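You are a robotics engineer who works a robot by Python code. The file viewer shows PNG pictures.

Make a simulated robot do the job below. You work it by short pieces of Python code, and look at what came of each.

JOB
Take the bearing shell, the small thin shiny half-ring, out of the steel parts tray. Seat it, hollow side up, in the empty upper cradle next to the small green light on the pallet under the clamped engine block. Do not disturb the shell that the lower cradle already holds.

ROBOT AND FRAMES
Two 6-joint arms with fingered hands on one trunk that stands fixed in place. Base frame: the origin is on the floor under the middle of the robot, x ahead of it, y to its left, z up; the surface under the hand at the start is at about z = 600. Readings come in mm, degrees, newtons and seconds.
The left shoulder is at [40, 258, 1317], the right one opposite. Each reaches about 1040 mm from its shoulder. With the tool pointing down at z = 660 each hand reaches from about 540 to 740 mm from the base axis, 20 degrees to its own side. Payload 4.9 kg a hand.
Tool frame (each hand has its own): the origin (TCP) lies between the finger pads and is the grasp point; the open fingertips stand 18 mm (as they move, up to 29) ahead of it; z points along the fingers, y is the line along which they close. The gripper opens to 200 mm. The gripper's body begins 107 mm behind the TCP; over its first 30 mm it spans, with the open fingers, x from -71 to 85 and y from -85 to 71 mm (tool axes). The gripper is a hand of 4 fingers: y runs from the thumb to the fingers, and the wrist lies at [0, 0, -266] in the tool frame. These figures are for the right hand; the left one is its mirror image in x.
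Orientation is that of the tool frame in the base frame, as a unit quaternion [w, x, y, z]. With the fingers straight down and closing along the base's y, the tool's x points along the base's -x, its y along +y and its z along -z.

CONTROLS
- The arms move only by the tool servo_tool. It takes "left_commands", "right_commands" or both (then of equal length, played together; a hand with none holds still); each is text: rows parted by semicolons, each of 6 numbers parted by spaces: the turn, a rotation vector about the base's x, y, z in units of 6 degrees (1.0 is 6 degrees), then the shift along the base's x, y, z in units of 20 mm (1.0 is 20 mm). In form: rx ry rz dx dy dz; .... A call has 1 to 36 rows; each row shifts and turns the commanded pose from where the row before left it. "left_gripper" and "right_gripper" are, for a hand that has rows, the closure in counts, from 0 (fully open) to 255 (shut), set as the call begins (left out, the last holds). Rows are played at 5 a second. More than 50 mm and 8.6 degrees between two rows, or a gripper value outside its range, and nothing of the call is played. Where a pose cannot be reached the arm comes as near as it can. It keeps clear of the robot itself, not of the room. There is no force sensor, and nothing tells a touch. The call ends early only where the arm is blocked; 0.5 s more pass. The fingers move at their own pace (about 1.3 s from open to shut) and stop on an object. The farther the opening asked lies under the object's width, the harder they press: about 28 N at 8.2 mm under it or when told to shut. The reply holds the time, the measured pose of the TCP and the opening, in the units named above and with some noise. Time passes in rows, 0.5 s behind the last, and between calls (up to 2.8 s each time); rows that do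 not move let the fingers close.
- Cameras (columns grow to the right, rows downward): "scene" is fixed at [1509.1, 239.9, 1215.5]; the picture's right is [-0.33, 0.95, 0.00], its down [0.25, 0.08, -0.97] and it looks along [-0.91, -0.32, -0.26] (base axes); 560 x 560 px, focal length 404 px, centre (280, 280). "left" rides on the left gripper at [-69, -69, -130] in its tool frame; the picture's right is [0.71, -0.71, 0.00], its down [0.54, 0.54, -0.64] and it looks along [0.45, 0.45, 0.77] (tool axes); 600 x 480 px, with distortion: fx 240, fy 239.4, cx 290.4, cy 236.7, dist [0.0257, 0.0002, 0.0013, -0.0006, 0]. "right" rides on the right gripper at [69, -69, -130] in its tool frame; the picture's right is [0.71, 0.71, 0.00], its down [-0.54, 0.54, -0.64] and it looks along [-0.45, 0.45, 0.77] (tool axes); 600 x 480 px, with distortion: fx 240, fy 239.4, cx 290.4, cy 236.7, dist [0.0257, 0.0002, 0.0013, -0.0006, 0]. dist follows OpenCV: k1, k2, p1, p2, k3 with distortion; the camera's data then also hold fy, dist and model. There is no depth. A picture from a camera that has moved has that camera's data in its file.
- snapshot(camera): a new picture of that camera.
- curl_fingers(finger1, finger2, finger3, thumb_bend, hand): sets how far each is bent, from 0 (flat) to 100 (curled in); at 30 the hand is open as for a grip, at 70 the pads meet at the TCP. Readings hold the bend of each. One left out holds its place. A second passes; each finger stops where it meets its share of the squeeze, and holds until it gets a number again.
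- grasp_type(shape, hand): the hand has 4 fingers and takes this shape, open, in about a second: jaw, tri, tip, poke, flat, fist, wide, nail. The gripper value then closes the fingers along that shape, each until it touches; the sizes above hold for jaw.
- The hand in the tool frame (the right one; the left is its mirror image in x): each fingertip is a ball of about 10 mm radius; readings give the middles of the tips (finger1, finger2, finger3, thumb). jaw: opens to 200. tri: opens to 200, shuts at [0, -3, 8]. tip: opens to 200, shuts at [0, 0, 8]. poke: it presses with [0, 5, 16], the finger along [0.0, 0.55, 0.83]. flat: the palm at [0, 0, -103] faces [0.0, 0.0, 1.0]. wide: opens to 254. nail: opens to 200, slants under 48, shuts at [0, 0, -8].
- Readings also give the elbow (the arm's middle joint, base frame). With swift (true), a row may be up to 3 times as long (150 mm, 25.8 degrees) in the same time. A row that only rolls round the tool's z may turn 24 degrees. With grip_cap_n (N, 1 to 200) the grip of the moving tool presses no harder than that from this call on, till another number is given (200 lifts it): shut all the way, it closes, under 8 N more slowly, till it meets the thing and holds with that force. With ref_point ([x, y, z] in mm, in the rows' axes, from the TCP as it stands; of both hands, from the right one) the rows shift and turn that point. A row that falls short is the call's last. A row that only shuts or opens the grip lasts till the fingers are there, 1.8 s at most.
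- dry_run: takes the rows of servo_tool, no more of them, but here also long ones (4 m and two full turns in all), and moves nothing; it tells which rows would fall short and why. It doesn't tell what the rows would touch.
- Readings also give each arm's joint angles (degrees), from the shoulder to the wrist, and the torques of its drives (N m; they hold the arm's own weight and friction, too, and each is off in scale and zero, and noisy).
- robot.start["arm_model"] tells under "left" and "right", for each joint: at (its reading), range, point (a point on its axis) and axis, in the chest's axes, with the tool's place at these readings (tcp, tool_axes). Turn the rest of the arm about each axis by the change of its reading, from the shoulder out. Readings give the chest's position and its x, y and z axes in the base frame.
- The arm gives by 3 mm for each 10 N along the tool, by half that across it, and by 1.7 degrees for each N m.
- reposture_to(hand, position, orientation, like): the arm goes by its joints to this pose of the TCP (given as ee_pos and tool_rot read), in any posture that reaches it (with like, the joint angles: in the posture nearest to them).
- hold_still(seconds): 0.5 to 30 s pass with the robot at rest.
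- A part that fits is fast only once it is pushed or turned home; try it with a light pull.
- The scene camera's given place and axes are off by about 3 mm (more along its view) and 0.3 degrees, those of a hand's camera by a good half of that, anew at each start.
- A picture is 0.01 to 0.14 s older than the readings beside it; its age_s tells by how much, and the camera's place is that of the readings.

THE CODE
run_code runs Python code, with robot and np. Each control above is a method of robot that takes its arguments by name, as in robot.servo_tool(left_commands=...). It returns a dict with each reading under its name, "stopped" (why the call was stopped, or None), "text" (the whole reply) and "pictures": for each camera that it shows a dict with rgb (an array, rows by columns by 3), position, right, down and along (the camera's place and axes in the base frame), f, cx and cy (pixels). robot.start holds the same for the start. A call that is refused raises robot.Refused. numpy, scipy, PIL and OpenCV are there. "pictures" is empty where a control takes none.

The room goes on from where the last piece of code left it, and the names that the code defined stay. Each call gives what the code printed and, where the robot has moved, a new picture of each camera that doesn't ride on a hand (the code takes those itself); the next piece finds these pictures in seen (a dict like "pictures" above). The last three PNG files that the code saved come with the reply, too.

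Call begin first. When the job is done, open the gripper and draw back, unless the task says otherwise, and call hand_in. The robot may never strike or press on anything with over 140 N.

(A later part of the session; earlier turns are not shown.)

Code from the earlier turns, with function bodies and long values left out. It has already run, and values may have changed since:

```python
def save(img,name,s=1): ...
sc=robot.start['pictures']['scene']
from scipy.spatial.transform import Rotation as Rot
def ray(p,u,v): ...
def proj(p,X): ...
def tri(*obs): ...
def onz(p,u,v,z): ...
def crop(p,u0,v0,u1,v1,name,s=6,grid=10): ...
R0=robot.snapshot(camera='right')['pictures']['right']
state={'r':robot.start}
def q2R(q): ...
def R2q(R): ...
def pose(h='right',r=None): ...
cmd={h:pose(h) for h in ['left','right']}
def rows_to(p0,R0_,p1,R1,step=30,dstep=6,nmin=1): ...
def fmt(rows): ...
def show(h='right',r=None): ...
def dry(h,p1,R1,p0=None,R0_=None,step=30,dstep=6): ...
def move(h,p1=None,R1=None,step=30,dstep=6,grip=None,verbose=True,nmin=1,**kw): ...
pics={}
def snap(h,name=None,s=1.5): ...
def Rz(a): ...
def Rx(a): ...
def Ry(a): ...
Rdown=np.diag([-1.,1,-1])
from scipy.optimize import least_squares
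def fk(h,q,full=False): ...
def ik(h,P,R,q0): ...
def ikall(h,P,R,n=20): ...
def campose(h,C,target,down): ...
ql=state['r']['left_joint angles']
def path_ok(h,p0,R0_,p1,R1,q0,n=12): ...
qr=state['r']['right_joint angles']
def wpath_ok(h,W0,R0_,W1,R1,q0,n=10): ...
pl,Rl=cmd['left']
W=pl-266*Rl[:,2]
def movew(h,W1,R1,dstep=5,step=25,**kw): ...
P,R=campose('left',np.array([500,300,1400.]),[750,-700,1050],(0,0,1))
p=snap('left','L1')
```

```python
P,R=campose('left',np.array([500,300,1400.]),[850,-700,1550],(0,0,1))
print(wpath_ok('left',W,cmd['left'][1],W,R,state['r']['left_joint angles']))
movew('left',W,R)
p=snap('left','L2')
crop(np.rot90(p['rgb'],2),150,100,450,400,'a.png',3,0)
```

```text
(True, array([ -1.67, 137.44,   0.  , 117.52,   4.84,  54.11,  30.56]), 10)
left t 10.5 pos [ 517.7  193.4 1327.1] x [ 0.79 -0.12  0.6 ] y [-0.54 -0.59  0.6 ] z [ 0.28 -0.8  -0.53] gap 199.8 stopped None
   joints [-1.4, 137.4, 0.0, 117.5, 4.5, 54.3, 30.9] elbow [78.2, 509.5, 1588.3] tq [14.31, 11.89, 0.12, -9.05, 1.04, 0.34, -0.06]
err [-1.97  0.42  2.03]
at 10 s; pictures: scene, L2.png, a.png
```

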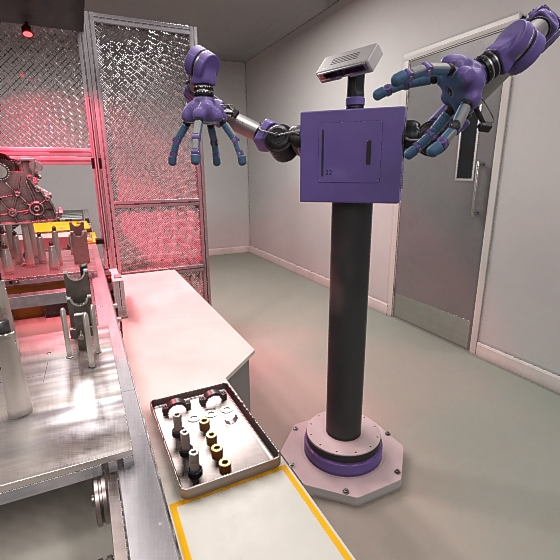

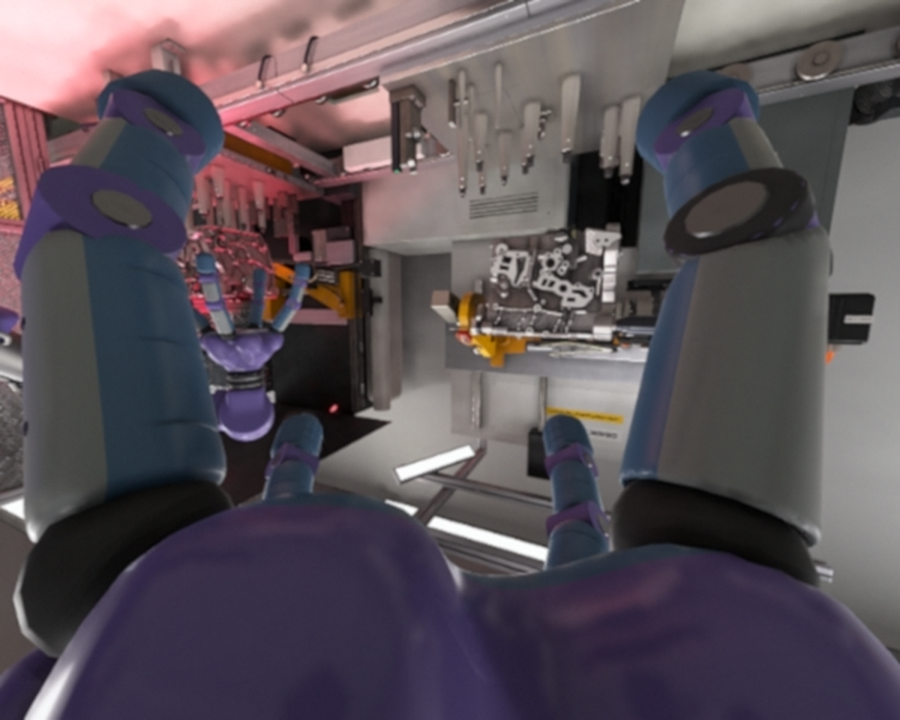

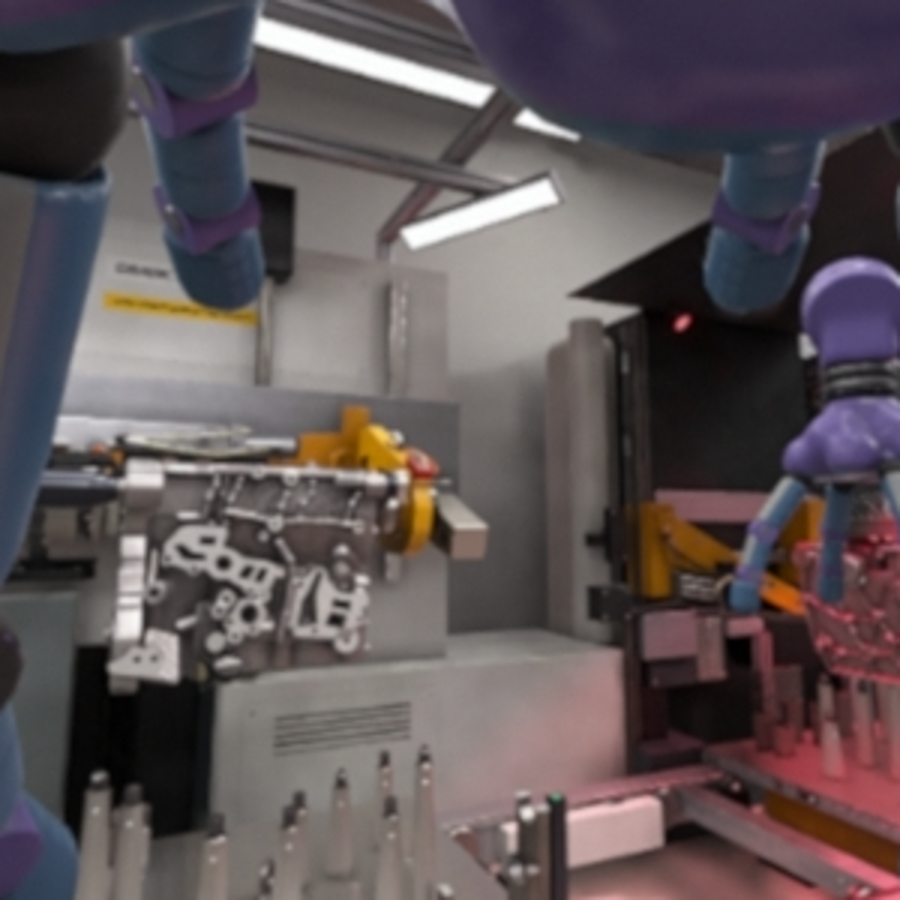

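```python
L1,L2,v1=pics['L1'],pics['L2'],pics['v1']
print(L1['position'],L2['position'])
print('bar',tri((L1,316.5,316.5),(L2,293.5,199)))
o,d=ray(L2,293.5,199)
for y in [-600,-700,-800,-900,-1000]:
    X=o+d*(y-o[1])/d[1];print(X,proj(sc,X),proj(L1,X))
print('light',tri((sc,83,265.5),(R0,161,247),(v1,449/1.5,422/1.5),(L1,289.5,243.5)))
crop(v1,260,215,380,345,'a.png',8)
crop(L1,270,190,390,270,'b.png',8)
```

```text
[ 441.6  418.3 1300.8] [ 465.5  345.4 1314.7]
bar (array([ 863.64, -751.05, 1294.07]), [1.3, 1.3])
[ 809.91 -600.   1297.27] [[ 20.75 132.74]] [[316.95 317.17]]
[ 846.34 -700.   1295.42] [[-28.44 133.56]] [[316.99 316.83]]
[ 882.77 -800.   1293.58] [[-77.78 134.38]] [[317.03 316.54]]
[ 919.2  -900.   1291.73] [[-127.26  135.21]] [[317.06 316.3 ]]
[  955.62 -1000.    1289.89] [[-176.88  136.04]] [[317.08 316.1 ]]
light (array([ 692.04, -597.03,  979.65]), [5.3, 3.3, 3.1, 3.7])
at 10 s; pictures: a.png, b.png
```

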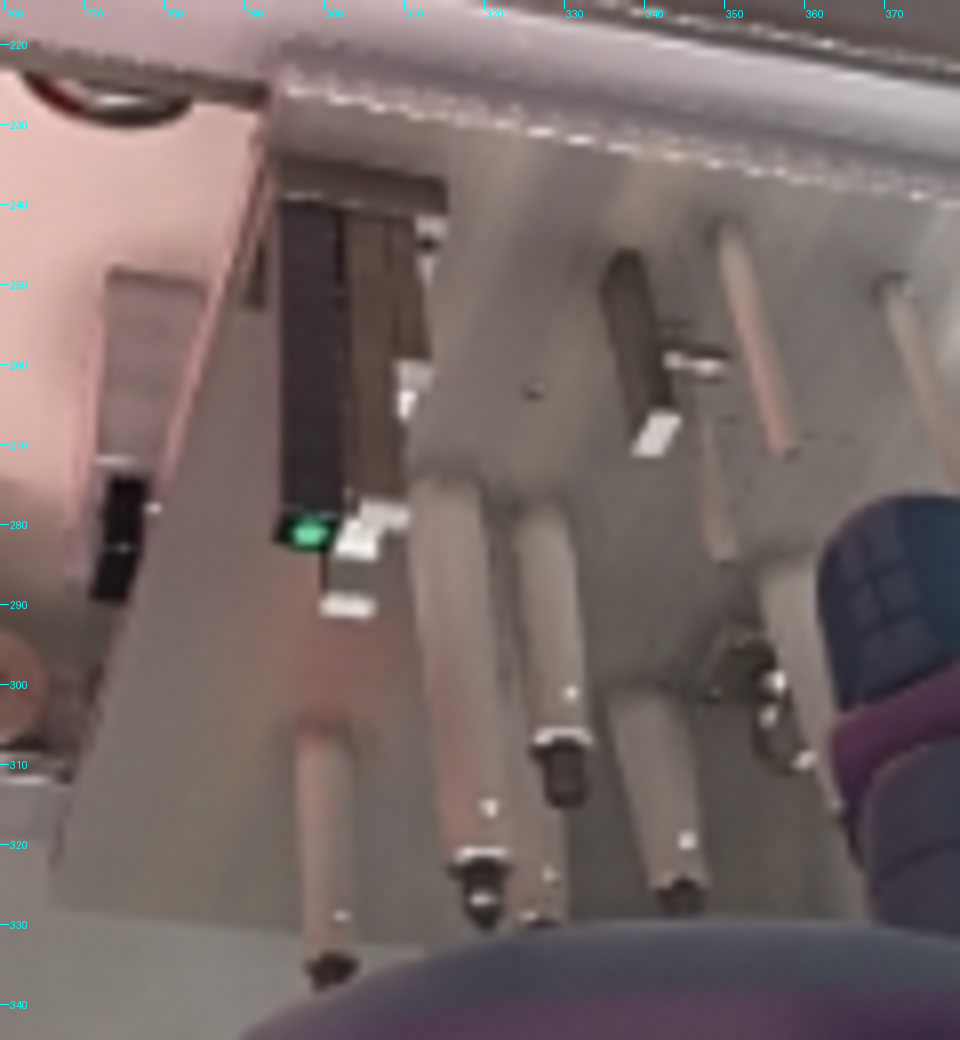

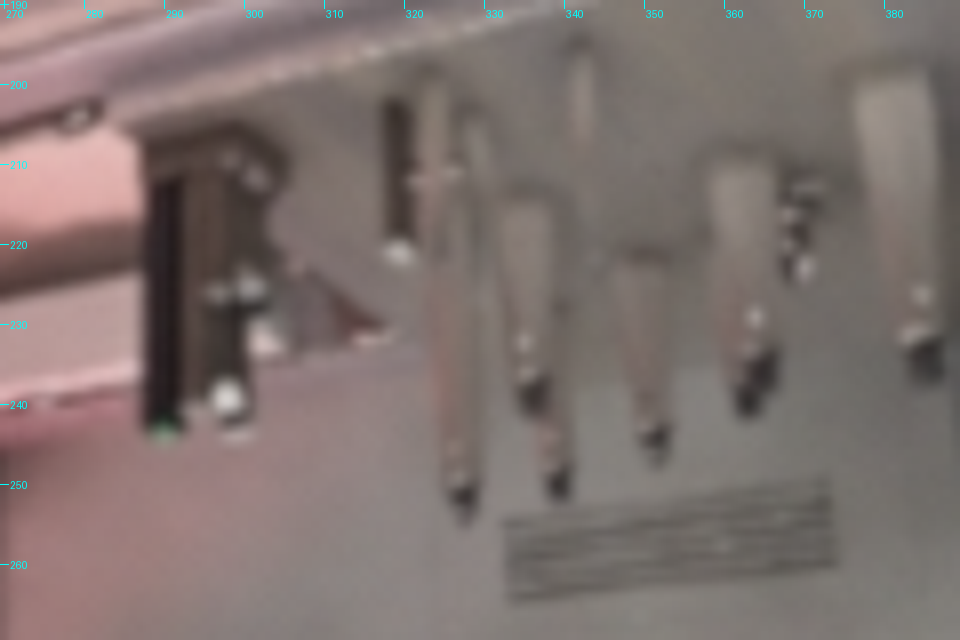

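```python
def tips(h='right'):
    r=state['r'];print(r[h+'_shape'],'gap',r[h+'_finger_gap'],'bend',r[h+'_bend'],'tips',r[h+'_fingertips'])
def grip(g,h='right',n=1,**kw):
    r=robot.servo_tool(**{h+'_commands':fmt([np.zeros(6)]*n),h+'_gripper':g},**kw);state['r']=r;tips(h);return r
for shp in ['tip','nail']:
    r=robot.grasp_type(shape=shp,hand='right');state['r']=r;tips()
    for g in [150,200,215,230,245,255]:
        print(g,end=' ');grip(g)
        if g in (215,): snap('right',shp+str(g))
snap('right','nail255')
```

```text
tip gap 200.1 bend [0.0, 30.0, 0.0, 30.0] tips [[144.1, -0.1, -11.5], [-0.3, 108.5, 7.8], [-144.2, 0.1, -11.5], [0.3, -110.0, 7.9]]
150 tip gap 81.7 bend [0.0, 54.0, 0.0, 54.0] tips [[145.6, 0.3, -12.0], [-0.5, 50.7, 8.0], [-145.1, -0.4, -12.8], [0.6, -50.9, 7.9]]
200 tip gap 42.3 bend [0.0, 62.0, 0.0, 62.0] tips [[143.0, -0.3, -11.1], [-0.1, 30.4, 7.7], [-142.7, -0.8, -10.1], [-0.9, -30.7, 8.2]]
215 tip gap 31.2 bend [0.0, 64.0, 0.0, 64.0] tips [[138.0, -0.4, -6.2], [-0.1, 24.6, 7.5], [-138.6, -0.4, -6.5], [-0.8, -24.7, 8.2]]
230 tip gap 18.9 bend [0.0, 66.0, 0.0, 66.0] tips [[139.5, 0.7, -8.1], [-0.3, 19.1, 7.6], [-140.3, 0.4, -7.7], [-0.5, -19.0, 8.1]]
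245 tip gap 8.7 bend [0.0, 69.0, 0.0, 68.0] tips [[144.0, 0.2, -10.9], [-0.2, 12.7, 6.5], [-143.6, 0.3, -11.5], [-0.3, -14.1, 7.8]]
255 tip gap 0.0 bend [11.0, 71.0, 11.0, 70.0] tips [[136.0, -0.7, -5.2], [-0.1, 6.8, 7.3], [-135.7, 0.1, -4.3], [-0.6, -5.3, 6.7]]
nail gap 186.4 bend [0.0, 33.0, 0.0, 33.0] tips [[144.9, 0.0, -12.5], [0.3, 101.6, 11.0], [-140.7, 0.0, -9.3], [0.1, -105.9, 9.7]]
150 nail gap 80.9 bend [0.0, 54.0, 0.0, 54.0] tips [[145.4, 0.1, -12.1], [-0.2, 50.0, 7.8], [-144.5, 0.1, -12.3], [0.0, -50.1, 8.1]]
200 nail gap 41.9 bend [0.0, 68.0, 0.0, 56.0] tips [[145.0, -0.9, -13.1], [0.1, 28.7, -9.0], [-142.4, -0.6, -10.7], [-0.2, -30.7, -7.9]]
215 nail gap 31.2 bend [0.0, 70.0, 0.0, 59.0] tips [[144.2, 1.0, -11.9], [0.3, 25.4, -7.8], [-145.7, -0.1, -12.5], [0.0, -25.2, -8.2]]
230 nail gap 19.8 bend [0.0, 72.0, 0.0, 61.0] tips [[144.2, 1.0, -11.9], [-0.4, 18.2, -8.4], [-141.1, 0.0, -9.0], [0.2, -19.4, -9.6]]
245 nail gap 6.8 bend [0.0, 76.0, 0.0, 64.0] tips [[138.2, -0.1, -5.9], [-0.7, 7.3, -11.8], [-141.1, 0.0, -9.0], [-0.1, -10.5, -10.6]]
255 nail gap 0.0 bend [4.0, 76.0, 0.0, 88.0] tips [[138.2, -0.1, -5.9], [0.1, 7.2, -8.7], [-141.0, -0.3, -8.7], [-0.4, -6.5, -8.8]]
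at 29 s; pictures: scene, tip215.png, nail215.png, nail255.png
```

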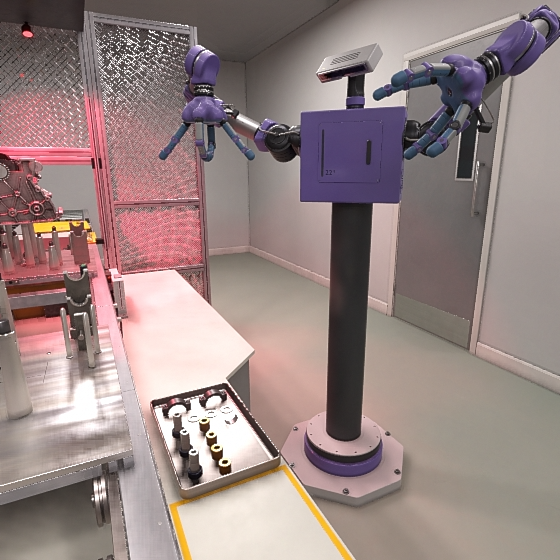

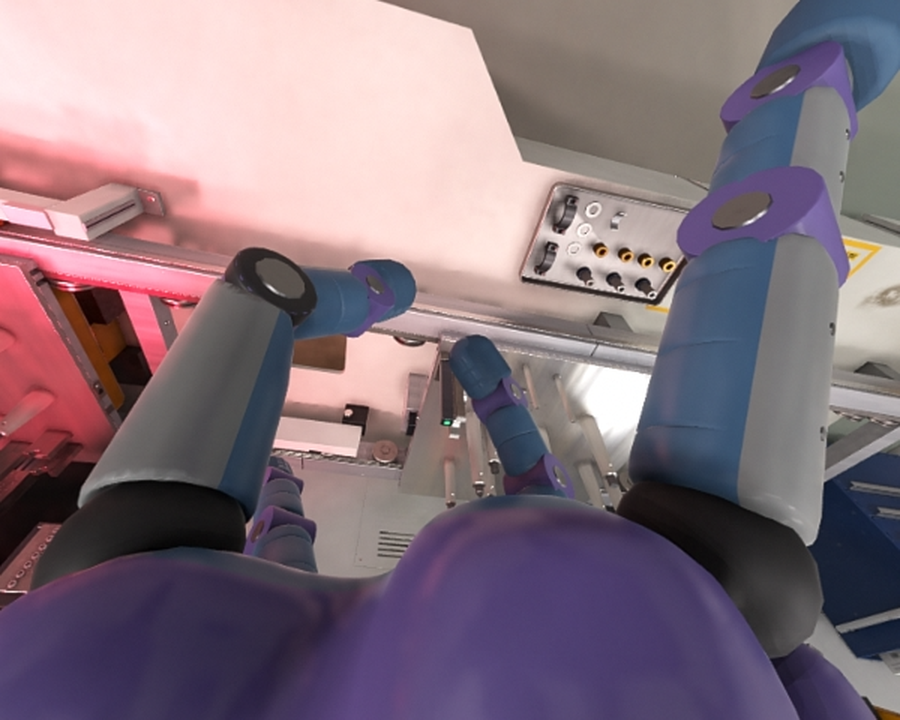

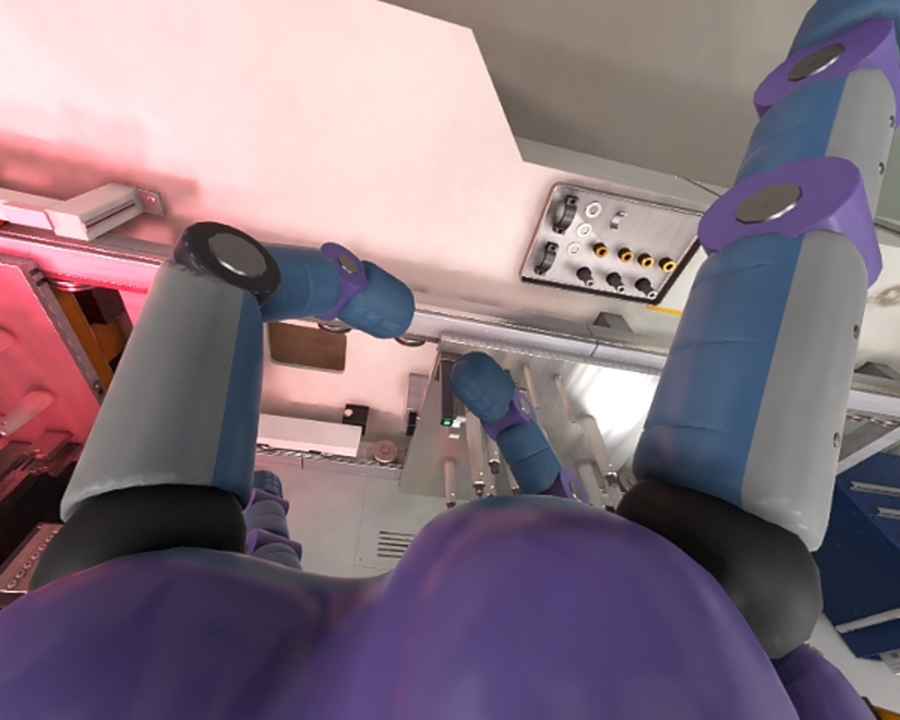

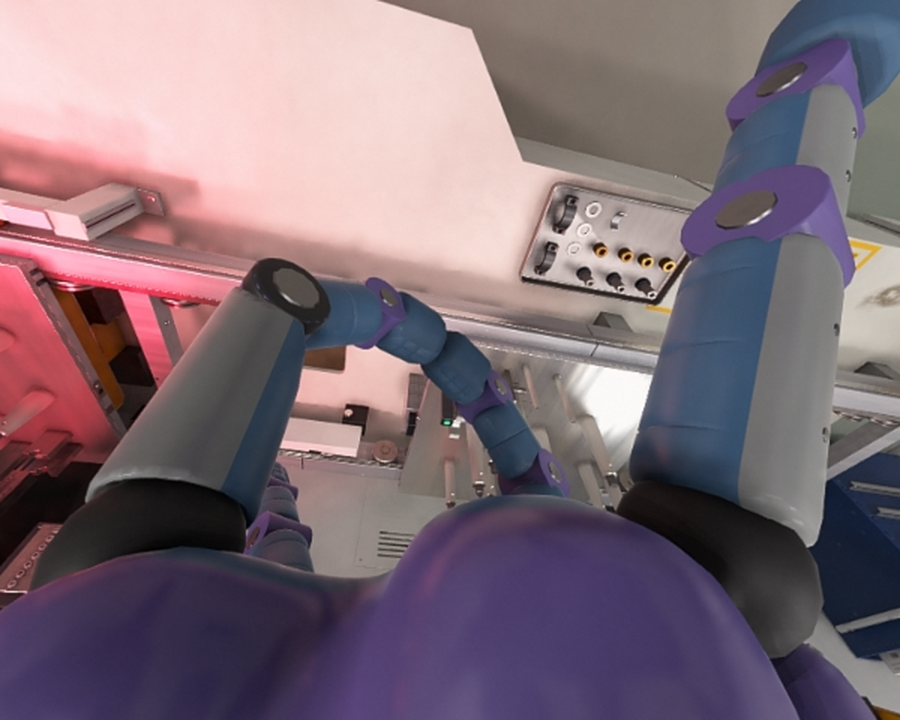

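```python
r=robot.grasp_type(shape='tip',hand='right');state['r']=r;tips()
grip(200)
cs=[tri((sc,151,401),(R0,260,196)),tri((sc,226,383),(R0,310,169)),tri((sc,279,456),(R0,347,239)),tri((sc,183,489),(R0,304,256))]
for c in cs: print(c)
d=cs[3][0]-cs[0][0];print(np.degrees(np.arctan2(d[1],d[0])))
d=cs[2][0]-cs[1][0];print(np.degrees(np.arctan2(d[1],d[0])))
def Rtool(a,tilt=0,roll=0):
    # y axis heading a (deg); tilt: fingers lean toward +y heading; roll about that heading
    return Rz(a)@Ry(-tilt)@Rx(roll)@Rz(-90)@Rdown
print(Rtool(10,15))
q0=state['r']['right_joint angles']
for P in [(520,-300,1000),(560,-300,1100),(480,-350,1100)]:
    for q in ikall('right',P,Rtool(10,10),25):
        pts=np.array([fk('right',np.array(q0)+(q-q0)*s)[0] for s in np.linspace(0,1,21)])
        print(P,q,'elbow',fk('right',q,True)[2][3],pts.min(0),pts.max(0))
```

```text
tip gap 190.6 bend [0.0, 33.0, 0.0, 32.0] tips [[143.3, -0.1, -10.8], [-0.5, 101.1, 11.4], [-142.0, 0.4, -8.6], [0.2, -105.3, 9.0]]
tip gap 42.5 bend [0.0, 63.0, 0.0, 61.0] tips [[145.3, 0.2, -12.0], [0.5, 29.2, 6.8], [-145.2, 0.0, -12.8], [-0.8, -32.2, 8.0]]
(array([ 715.48, -400.54,  623.26]), [1.7, 1.7])
(array([ 564.55, -258.33,  621.87]), [6.0, 6.0])
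(array([811.12,  -7.32, 623.89]), [4.0, 4.0])
(array([ 957.88, -149.42,  623.95]), [1.1, 1.1])
46.01214705355374
45.51113838856631
[[-0.17  0.95  0.25]
 [ 0.98  0.17  0.04]
 [-0.    0.26 -0.97]]
(480, -350, 1100) [ -13.06  143.11    0.    125.9   -66.46   47.41 -171.94] elbow [ 139.36 -482.09 1599.9 ] [ 351.57 -399.99 1100.  ] [ 480.   -350.   1254.01]
(480, -350, 1100) [-13.05 143.05   0.   125.9  138.25 -47.46  32.89] elbow [ 139.27 -482.41 1599.68] [ 351.12 -399.74 1100.  ] [ 626.16 -154.72 1368.41]
at 33 s; pictures: scene
```

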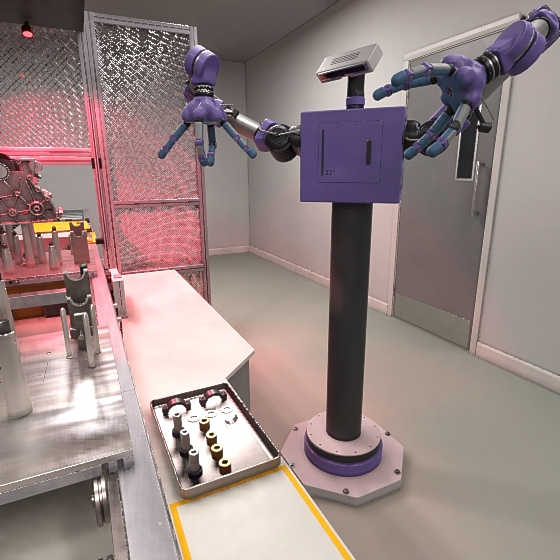

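```python
def wrist_ik(h,W,q0=(40,10,60)):
    def f(x):
        q=[x[0],x[1],0,x[2],0,0,0];return fk(h,q,True)[2][5]-W
    s=least_squares(f,q0,max_nfev=40);return s.x,np.linalg.norm(s.fun)
for z in [870,1000,1100,1250]:
    print('z',z)
    for y in [-150,-250,-350,-450,-550]:
        s=''
        for x in [450,550,600,650,700]:
            q,e=wrist_ik('right',np.array([x,y,z]))
            s+=' (%4.0f %4.0f %4.0f%s)'%(*q,' ' if e<1 and q[1]>-23 and q[2]>2 else 'X')
        print(y,s)
```

```text
z 870
-150  (  -2  -14   84 ) (  15  -11   65 ) (  25  -10   51 ) (  39   -8   28 ) (  51   -8   10X)
-250  (  -2   -1   87 ) (  14   -1   67 ) (  23   -1   54 ) (  36   -1   34 ) (  51   -1   10X)
-350  (  -2   12   85 ) (  15    9   65 ) (  24    8   52 ) (  38    7   30 ) (  51    7   10X)
-450  (  -1   24   79 ) (  17   18   59 ) (  28   16   43 ) (  49   14   10X) (  51   14   10X)
-550  (   2   32   69 ) (  24   25   45 ) (  44   22   13 ) (  48   21   10X) (  51   20   10X)
z 1000
-150  (  -3  -20  103 ) (  13  -14   86 ) (  21  -12   75 ) (  30  -11   62 ) (  42   -9   44 )
-250  (  -3   -2  106 ) (  13   -1   88 ) (  21   -1   77 ) (  29   -1   64 ) (  40   -1   48 )
-350  (  -3   17  104 ) (  13   12   86 ) (  21   11   76 ) (  30    9   62 ) (  41    8   45 )
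-450  (  -4   34   99 ) (  14   24   81 ) (  23   21   69 ) (  33   18   55 ) (  46   15   34 )
-550  (  -4   45   89 ) (  17   33   71 ) (  27   28   58 ) (  40   25   40 ) (  59   22   10X)
z 1100
-150  (   0  -26  114X) (  16  -17   96 ) (  24  -14   86 ) (  32  -12   74 ) (  41  -10   59 )
-250  (   1   -2  116 ) (  16   -1   98 ) (  23   -1   88 ) (  31   -1   76 ) (  40   -1   62 )
-350  (   0   23  114 ) (  16   15   97 ) (  23   12   86 ) (  31   10   74 ) (  41    9   60 )
-450  (  -3   44  109 ) (  16   29   91 ) (  24   24   81 ) (  33   20   68 ) (  44   17   52 )
-550  (  -6   59  100 ) (  17   39   82 ) (  27   33   70 ) (  38   28   57 ) (  52   24   36 )
z 1250
-150  (  12  -35  122X) (  27  -21  104 ) (  33  -17   94 ) (  40  -14   82 ) (  48  -11   69 )
-250  (  15   -3  125 ) (  27   -2  106 ) (  33   -1   96 ) (  40   -1   85 ) (  47   -1   72 )
-350  (  13   30  123 ) (  27   18  105 ) (  33   14   95 ) (  40   12   83 ) (  48   10   70 )
-450  (   6   61  117 ) (  26   34   99 ) (  34   28   89 ) (  41   23   77 ) (  50   19   63 )
-550  (  -9   90  107X) (  26   46   90 ) (  35   38   79 ) (  45   31   67 ) (  55   27   51 )
at 33 s; pictures: none, as the robot has not moved
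```

```python
def Rt(a,tilt=0,taz=0):
    # tool y heading a; fingers lean by tilt toward azimuth taz
    return Rz(taz)@Ry(-tilt)@Rz(-taz)@Rz(a-90)@Rdown
for P,tilt in [((620,-280,950),25),((560,-300,1000),35),((620,-300,1080),35),((600,-250,850),15)]:
  for a in [45]:
    for q in ikall('right',P,Rt(a,tilt,0),25):
        pts=np.array([fk('right',np.array(q0)+(q-q0)*s)[0] for s in np.linspace(0,1,21)])
        print(P,a,q,'elbow',fk('right',q,True)[2][3],pts.min(0),pts.max(0))
```

```text
(620, -280, 950) 45 [ 16.34   4.95   0.   112.19 137.97 130.08  89.85] elbow [ 176.03 -290.25  969.09] [ 212.82 -652.53  950.  ] [ 620.   -236.44 1553.87]
(620, -280, 950) 45 [  16.33    4.96    0.    112.19   52.09 -130.07    3.97] elbow [ 175.99 -290.34  969.08] [ 351.57 -471.22  950.  ] [ 732.37 -207.7  1500.5 ]
(560, -300, 1000) 45 [  5.45  17.41   0.   130.49 152.34 123.51 103.39] elbow [ 106.41 -369.73  965.27] [ 188.23 -609.71 1000.  ] [ 569.42 -220.95 1564.45]
(560, -300, 1000) 45 [   5.44   17.44    0.    130.48   58.26 -123.49    9.31] elbow [ 106.36 -369.91  965.32] [ 351.57 -399.74 1000.  ] [ 675.21 -167.96 1468.79]
(620, -300, 1080) 45 [ 22.89  12.82   0.   122.27 138.68 140.88  87.59] elbow [ 211.68 -340.91  994.15] [ 175.7  -639.64 1080.  ] [ 620.   -235.27 1569.23]
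(620, -300, 1080) 45 [  22.88   12.84    0.    122.27   67.92 -140.87   16.82] elbow [ 211.64 -341.01  994.16] [ 351.57 -439.   1080.  ] [ 702.96 -186.64 1547.34]
(600, -250, 850) 45 [ 13.57  -1.47   0.   102.43 134.02 126.03  90.18] elbow [ 159.4  -248.54  961.7 ] [ 239.58 -662.15  850.  ] [ 602.88 -240.86 1539.18]
(600, -250, 850) 45 [  13.57   -1.45    0.    102.43   43.   -126.03   -0.84] elbow [ 159.36 -248.62  961.68] [ 351.57 -499.72  850.  ] [ 751.89 -229.64 1470.64]
at 33 s; pictures: none, as the robot has not moved
```

```python
for qs in [[13.57,-1.45,0,102.43,43,-126,-0.84],[13.57,-1.47,0,102.43,134.02,126.03,90.18]]:
  print(qs)
  for name,P,tilt,taz in [('shell',(710,-170,612),10,-10),('shell',(710,-170,612),6,0),('shell',(710,-170,612),10,-45),('cradle',(715,-600,960),0,0),('cradle',(715,-600,960),10,-45)]:
    for a in [45,135,-45,-135]:
        R=Rt(a,tilt,taz)
        q1=np.array(qs);q1[6]-= (a-45)
        q,e=ik('right',np.array(P,float),R,np.clip(q1,-170,170))
        print('  ',name,tilt,taz,a,q,round(e,1))
qs=np.array([13.57,-1.45,0,102.43,43,-126,-0.84])
for s in np.linspace(0,1,11):
    P,R,pts=fk('right',np.array(q0)+(qs-q0)*s,True);print(P,'z',R[:,2],'elbow',pts[3],'wrist',pts[5])
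```

```text
[13.57, -1.45, 0, 102.43, 43, -126, -0.84]
   shell 10 -10 45 [ 45.28  -7.25   0.    18.02   7.76 -63.45 -18.19] 0.0
   shell 10 -10 135 [  45.24   -7.25    0.     18.09    7.77  -63.49 -108.18] 0.0
   shell 10 -10 -45 [ 45.26  -7.24   0.    18.07   7.78 -63.48  71.81] 0.0
   shell 10 -10 -135 [ 45.22  -7.25   0.    18.14   7.78 -63.51 161.82] 0.0
   shell 6 0 45 [ 50.32  -6.46   0.     9.72  11.25 -62.62 -20.24] 8.3
   shell 6 0 135 [  50.32   -6.46    0.      9.72   11.24  -62.62 -110.24] 8.2
   shell 6 0 -45 [ 50.32  -6.45   0.     9.72  11.25 -62.62  69.75] 8.2
   shell 6 0 -135 [ 50.32  -6.45   0.     9.72  11.25 -62.62 159.76] 8.2
   shell 10 -45 45 [ 49.91  -8.8    0.     9.72   0.49 -62.92 -12.57] 9.8
   shell 10 -45 135 [  49.9    -8.81    0.      9.72    0.49  -62.92 -102.57] 9.7
   shell 10 -45 -45 [ 49.91  -8.8    0.     9.72   0.5  -62.92  77.43] 9.7
   shell 10 -45 -135 [ 49.9   -8.8    0.     9.72   0.49 -62.92 167.43] 9.7
   cradle 0 0 45 [  65.17   27.72    0.     29.62   52.29 -120.07  -28.11] 0.0
   cradle 0 0 135 [  65.14   27.72    0.     29.67   52.33 -120.1  -118.08] 0.0
   cradle 0 0 -45 [  65.17   27.72    0.     29.61   52.29 -120.06   61.88] 0.0
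   cradle 0 0 -135 [  65.14   27.73    0.     29.66   52.33 -120.09  151.91] 0.0
   cradle 10 -45 45 [  50.97   28.96    0.     53.     55.48 -121.06  -22.19] 0.0
   cradle 10 -45 135 [  50.96   28.97    0.     53.02   55.49 -121.07 -112.18] 0.0
   cradle 10 -45 -45 [  50.97   28.97    0.     53.     55.48 -121.06   67.8 ] 0.0
   cradle 10 -45 -135 [  50.96   28.97    0.     53.02   55.5  -121.07  157.81] 0.0
[13.57, -1.47, 0, 102.43, 134.02, 126.03, 90.18]
   shell 10 -10 45 [ 45.33  -7.25   0.    17.95 153.41  63.41 127.47] 0.0
   shell 10 -10 135 [ 45.29  -7.26   0.    18.02 153.39  63.45  37.45] 0.0
   shell 10 -10 -45 [ 32.8   -0.2    0.    46.64 164.    89.22 172.  ] 155.7
   shell 10 -10 -135 [ 22.3   -9.83   0.    86.81  85.93 164.   172.  ] 452.6
   shell 6 0 45 [ 50.32  -6.46   0.     9.73 157.4   62.62 125.91] 8.3
   shell 6 0 135 [ 50.32  -6.47   0.     9.73 157.4   62.62  35.92] 8.3
   shell 6 0 -45 [ 35.34   0.11   0.    42.74 164.    91.45 172.  ] 150.8
   shell 6 0 -135 [ 23.96  -8.35   0.    82.85  88.01 164.   172.  ] 447.7
   shell 10 -45 45 [ 49.91  -8.81   0.     9.73 146.46  62.92 133.4 ] 9.8
   shell 10 -45 135 [ 49.91  -8.81   0.     9.73 146.46  62.92  43.4 ] 9.8
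   shell 10 -45 -45 [ 30.64  -2.77   0.    53.23 151.67  97.19 172.  ] 165.0
   shell 10 -45 -135 [ 21.71 -11.41   0.    88.1   80.91 164.   172.  ] 448.8
   cradle 0 0 45 [ 65.19  27.71   0.    29.59 150.41 120.05  70.01] 0.0
   cradle 0 0 135 [ 65.16  27.71   0.    29.64 150.41 120.08 -20.  ] 0.0
   cradle 0 0 -45 [ 65.2   27.71   0.    29.59 150.41 120.04 160.01] 0.0
   cradle 0 0 -135 [ 66.55  32.52   0.    35.38 114.15 164.   172.  ] 252.1
   cradle 10 -45 45 [ 50.98  28.96   0.    52.99 152.44 121.06  74.77] 0.0
   cradle 10 -45 135 [ 50.97  28.96   0.    53.01 152.44 121.07 -15.23] 0.0
   cradle 10 -45 -45 [ 50.98  28.96   0.    52.99 152.45 121.06 164.77] 0.0
   cradle 10 -45 -135 [ 63.68  32.03   0.    42.87 113.07 164.   172.  ] 269.0
[ 351.57 -399.74 1254.01] z [ 0. -0. -1.] elbow [  10.03 -599.51 1467.75] wrist [ 351.28 -399.05 1519.71]
[ 429.7  -317.58 1256.53] z [ 0.21  0.4  -0.89] elbow [  39.93 -622.71 1402.42] wrist [ 373.5  -423.38 1493.68]
[ 497.79 -246.95 1311.21] z [ 0.38  0.74 -0.56] elbow [  68.71 -631.2  1333.15] wrist [ 396.97 -442.73 1459.87]
[ 559.52 -229.64 1395.38] z [ 0.52  0.85 -0.09] elbow [  95.16 -624.65 1262.74] wrist [ 420.93 -455.08 1419.11]
[ 620.78 -280.33 1460.74] z [0.66 0.67 0.33] elbow [ 118.22 -603.32 1194.1 ] wrist [ 444.52 -458.62 1372.76]
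[ 681.19 -375.27 1459.74] z [0.81 0.29 0.52] elbow [ 137.1  -568.07 1130.07] wrist [ 466.83 -451.87 1322.71]
[ 730.3  -464.4  1373.42] z [ 0.92 -0.12  0.38] elbow [ 151.26 -520.32 1073.36] wrist [ 486.94 -433.83 1271.26]
[ 751.92 -499.69 1222.9 ] z [ 0.93 -0.36  0.01] elbow [ 160.42 -461.99 1026.38] wrist [ 504.03 -404.07 1221.07]
[ 734.05 -461.46 1057.  ] z [ 0.82 -0.37 -0.44] elbow [ 164.61 -395.44  991.16] wrist [ 517.4  -362.79 1174.99]
[ 677.97 -365.87  924.62] z [ 0.57 -0.21 -0.8 ] elbow [ 164.09 -323.36  969.26] wrist [ 526.57 -310.91 1135.93]
[ 600.09 -249.97  850.02] z [ 0.26  0.   -0.97] elbow [ 159.37 -248.64  961.69] wrist [ 531.27 -250.03 1106.65]
at 33 s; pictures: none, as the robot has not moved
```

```python
r=robot.grasp_type(shape='fist',hand='right');state['r']=r;tips()
P=np.array([600,-250,880.]);R=Rt(45,20,0)
q,e=ik('right',P,R,qs);print(q,e)
try:
    r=robot.reposture_to(hand='right',position=list(P),orientation=[float(x) for x in R2q(R)],like=[float(x) for x in q]);state['r']=r
    cmd['right']=(P,R);show();print(r['text'][:300])
except robot.Refused as ex: print('refused',ex)
```

```text
fist gap 0.0 bend [92.0, 80.0, 87.0, 100.0] tips [[-17.1, 8.1, -41.3], [-1.0, -6.2, -12.3], [15.3, -9.5, -27.6], [0.3, 14.8, -57.8]]
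[  11.85   -1.66    0.    108.28   41.96 -124.63   -1.9 ] 5.331347677223617e-13
right t 45.9 pos [ 598.7 -249.3  880. ] x [-0.67  0.71 -0.24] y [0.66 0.71 0.24] z [ 0.34  0.   -0.94] gap 0.0 stopped None
   joints [11.8, -1.5, 0.0, 108.4, 42.2, -124.6, -1.9] elbow [148.4, -245.7, 959.0] tq [18.64, -0.23, -0.23, 13.05, -0.13, 0.37, -0.06]
t: 45.9
left_ee_pos: [518.3, 193.7, 1326.5]
left_tool_rot: [0.411, 0.853, -0.194, 0.258]
left_finger_gap: 199.8
left_shape: jaw
left_bend: [30.0, 30.0, 30.0, 30.0]
left_fingertips: [[-109.6, -0.1, 8.3], [-0.4, 109.7, 7.7], [110.0, 0.3, 8.0], [0.4, -110.0, 7.5]]
left_joint angles: [-1.4, 137.2, 0.0,
at 46 s; pictures: scene
```

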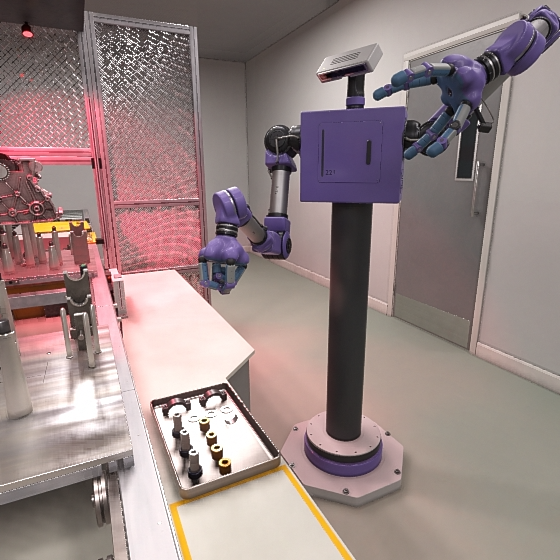

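```python
r=robot.grasp_type(shape='jaw',hand='right');state['r']=r;tips()
r=robot.grasp_type(shape='tip',hand='right');state['r']=r;tips()
P=np.array([670,-175,730.]);R=Rt(45,12,-10)
print(dry('right',P,R))
move('right',P,R,step=20,grip=60)
p=snap('right','s1')
u,v=proj(p,[710,-170,612])[0].astype(int);print(u,v)
crop(p,u-50,v-50,u+50,v+50,'a.png',9)
```

```text
jaw gap 198.8 bend [37.0, 38.0, 35.0, 30.0] tips [[89.7, 4.2, 13.9], [2.6, 89.2, 13.6], [-95.9, -2.8, 13.2], [-0.8, -100.9, 10.6]]
tip gap 200.3 bend [0.0, 30.0, 0.0, 30.0] tips [[143.1, -0.2, -10.2], [0.1, 110.0, 8.2], [-143.5, -0.3, -10.8], [-0.3, -109.7, 8.2]]
every row is in reach
right fingertips at the last pose, as now bent (base frame): [[569.0, -74.0, 716.0], [748.0, -97.0, 736.0], [766.0, -275.0, 765.0], [595.0, -253.0, 709.0]]
right t 50.2 pos [ 670.1 -175.5  729.8] x [-0.69  0.7  -0.17] y [0.69 0.71 0.12] z [ 0.2  -0.03 -0.98] gap 152.7 stopped None
   joints [23.8, -9.8, 0.0, 70.1, 18.7, -99.2, -11.3] elbow [218.1, -195.2, 995.2] tq [24.22, -4.18, -0.05, 13.63, -0.2, 0.26, -0.08]
298 167
at 50 s; pictures: scene, s1.png, a.png
```

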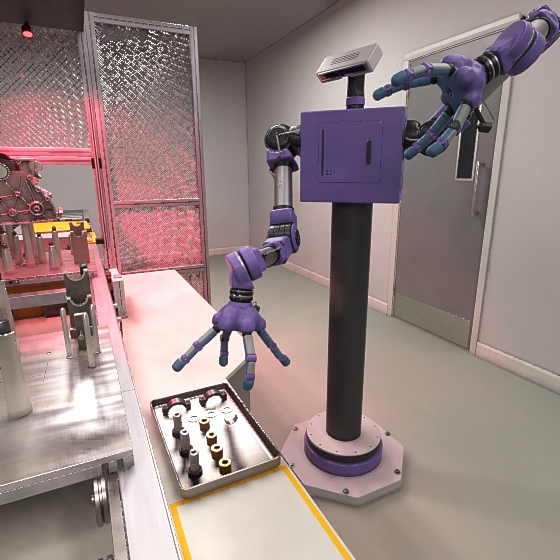

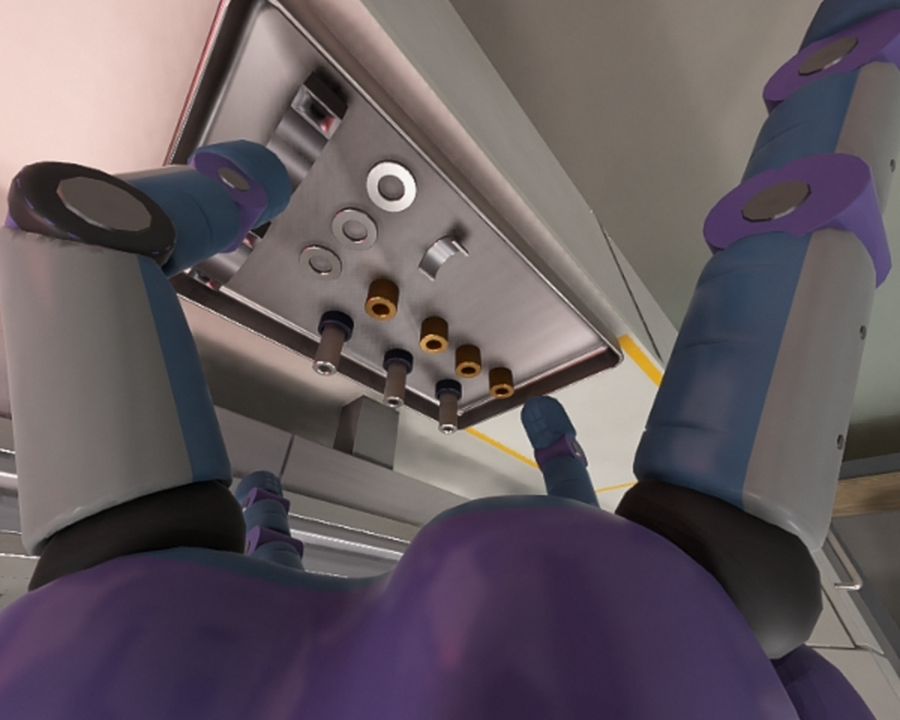

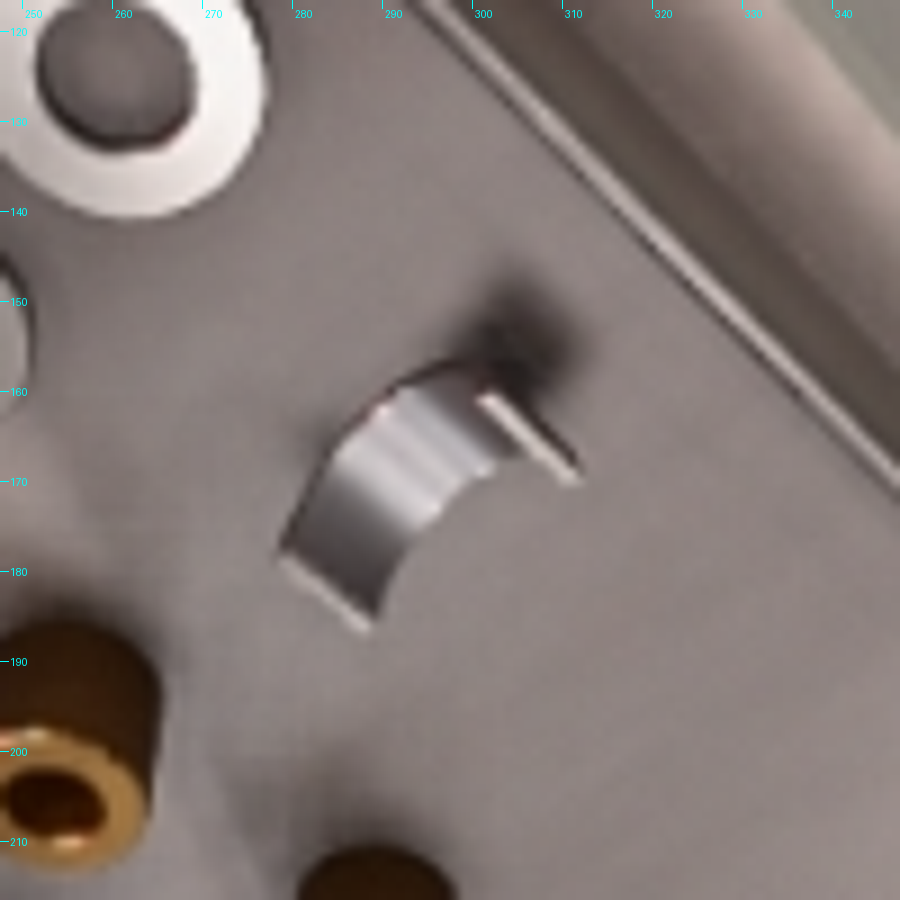

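```python
def viewshell(name,P,R,X=(710,-170,612),w=40,s=11,**kw):
    t=dry('right',np.array(P,float),R)
    if 'every row' not in t: print(t);return
    move('right',P,R,step=20,**kw)
    robot.hold_still(seconds=0.5)
    p=snap('right');pics[name]=p
    u,v=proj(p,X)[0].astype(int);print(name,u,v)
    crop(p,u-w,v-w,u+w,v+w,name+'c.png',s)
    return p
viewshell('s2',[690,-160,720],Rt(0,10,-10),grip=0)
viewshell('s3',[690,-180,720],Rt(100,10,-10))
viewshell('s4',[700,-175,720],Rt(160,10,-10))
```

```text
right t 52.4 pos [ 690.6 -160.6  720.7] x [ 0.    1.   -0.03] y [0.99 0.   0.17] z [ 0.17 -0.03 -0.99] gap 199.4 stopped None
   joints [29.5, -10.2, 0.0, 60.2, 17.7, -96.6, 34.5] elbow [249.4, -193.7, 1010.9] tq [26.09, -4.31, -0.32, 14.07, -0.08, 0.13, 0.02]
s2 285 163
right t 56.7 pos [ 690.8 -179.5  720.7] x [-0.97 -0.18 -0.17] y [-0.17  0.98 -0.06] z [ 0.18 -0.03 -0.98] gap 199.4 stopped None
   joints [28.7, -8.5, 0.0, 61.8, 19.3, -97.0, -66.3] elbow [245.2, -200.0, 1010.5] tq [26.89, -2.81, -0.07, 13.88, -0.13, 0.09, 0.03]
s3 296 169
right t 59.6 pos [ 700.2 -175.   720.3] x [-0.34 -0.94 -0.03] y [-0.93  0.34 -0.17] z [ 0.17 -0.03 -0.98] gap 199.4 stopped None
   joints [31.0, -8.5, 0.0, 58.1, 18.9, -95.5, -126.6] elbow [259.6, -203.9, 1019.8] tq [27.63, -4.18, -0.21, 14.21, -0.12, 0.21, -0.01]
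s4 295 170
at 60 s; pictures: scene, s2c.png, s3c.png, s4c.png
```

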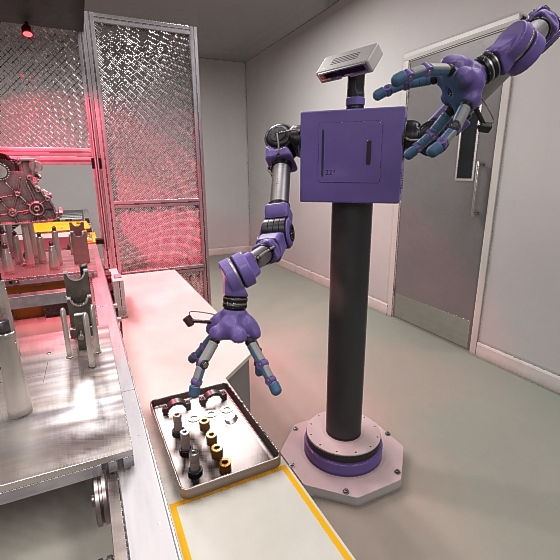

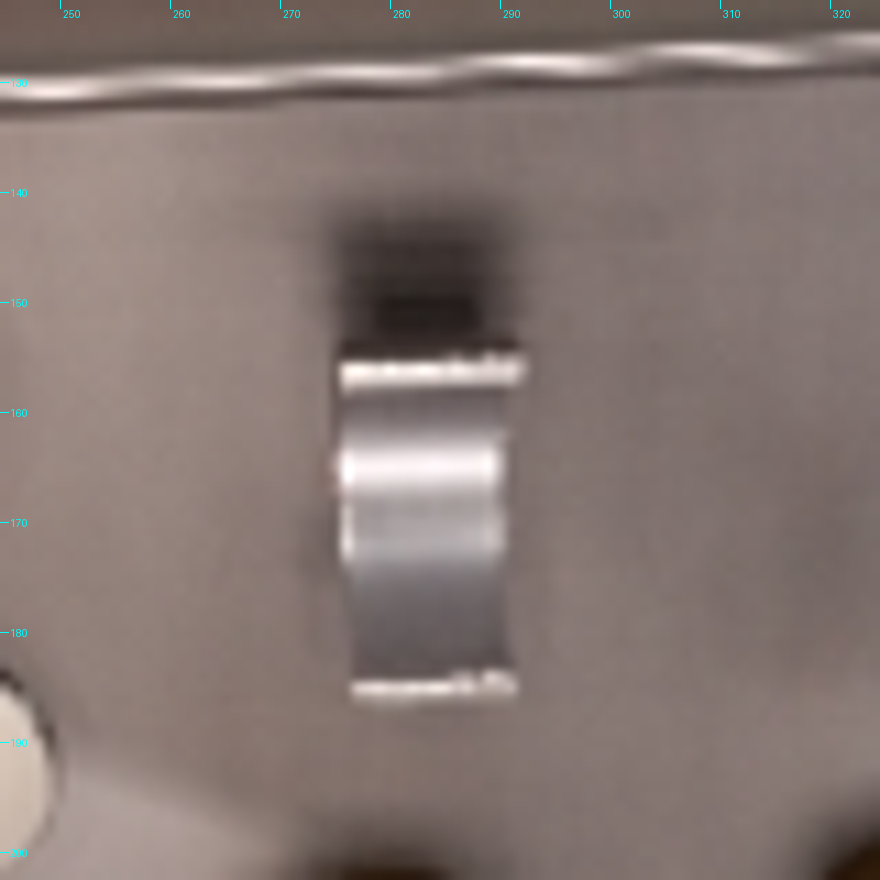

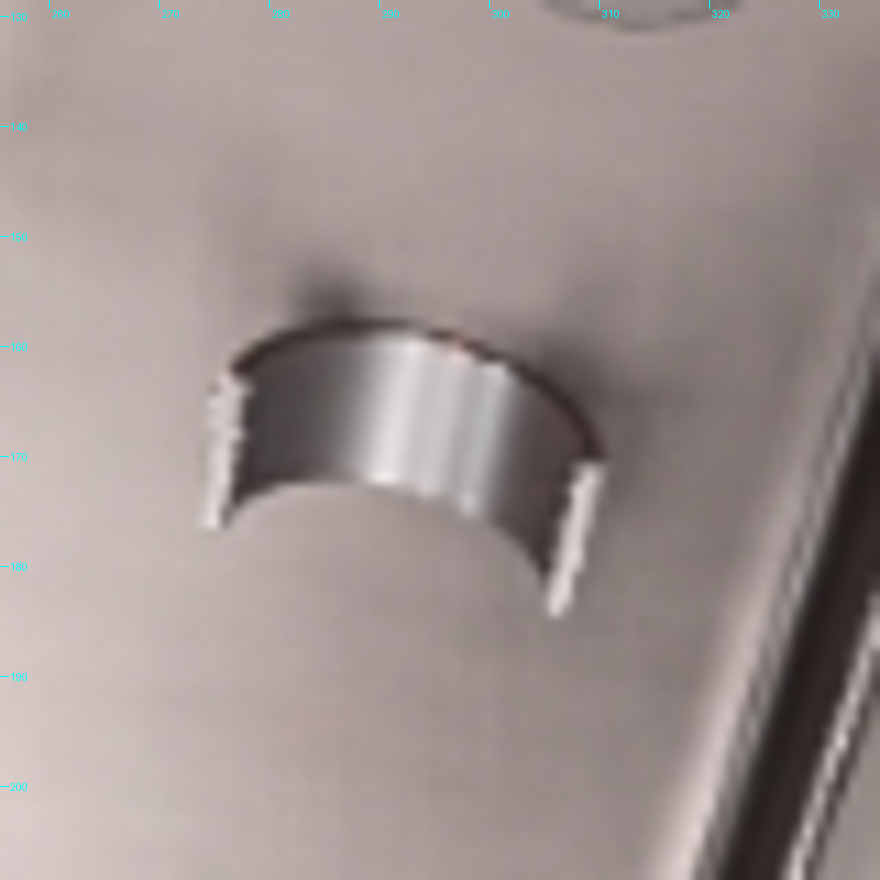

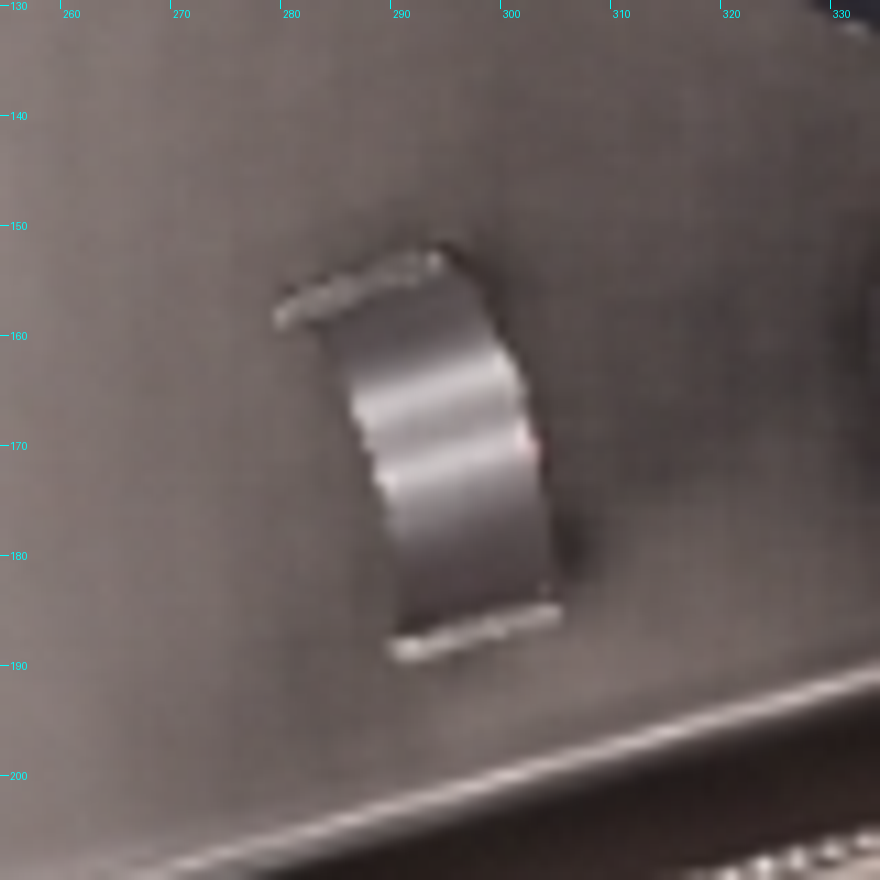

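```python
def cp(name,u0,v0,s,X,Y): return (pics[name],u0+X/s-.5,v0+Y/s-.5)
O={'An':[cp('s1',248,117,9,482,397),cp('s2',245,123,11,340,374),cp('s3',256,129,11,590,463),cp('s4',255,130,11,562,608)],
   'Af':[cp('s1',248,117,9,578,480),cp('s2',245,123,11,526,369),cp('s3',256,129,11,555,617),cp('s4',255,130,11,390,652)],
   'Bn':[cp('s1',248,117,9,282,556),cp('s2',245,123,11,351,690),cp('s3',256,129,11,232,372),cp('s4',255,130,11,443,258)],
   'Bf':[cp('s1',248,117,9,370,629),cp('s2',245,123,11,517,685),cp('s3',256,129,11,215,530),cp('s4',255,130,11,275,317)]}
S={}
for k,o in O.items():
    S[k],e=tri(*o);print(k,S[k],e)
c=sum(S.values())/4;ax=(S['Af']+S['Bf']-S['An']-S['Bn'])/2;di=(S['An']+S['Af']-S['Bn']-S['Bf'])/2
print(c,ax,np.linalg.norm(ax),np.degrees(np.arctan2(ax[1],ax[0])),di,np.linalg.norm(di),np.degrees(np.arctan2(di[1],di[0])))
for n in ['s1','s2','s3','s4']: print(n,pics[n]['position'])
save(pics['s2']['rgb'],'a.png',1.5);save(pics['s3']['rgb'],'b.png',1.5);save(pics['s4']['rgb'],'c.png',1.5)
```

```text
An [ 693.82 -166.77  623.37] [0.8, 1.5, 1.0, 1.8]
Af [ 705.72 -154.99  622.97] [1.3, 1.7, 0.8, 2.3]
Bn [ 717.52 -190.64  622.86] [1.0, 1.6, 1.0, 2.3]
Bf [ 728.65 -179.29  623.48] [1.7, 1.2, 0.8, 2.4]
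[ 711.43 -172.92  623.17] [11.52 11.56  0.11] 16.316439350789054 45.09900538939393 [-23.32  24.08   0.  ] 33.52137658324311 134.0728841082122
s1 [ 548.4 -170.3  837. ]
s2 [601.3 -86.4 836.5]
s3 [ 611.3 -255.7  842.9]
s4 [ 718.3 -258.6  859. ]
at 60 s; pictures: a.png, b.png, c.png
```

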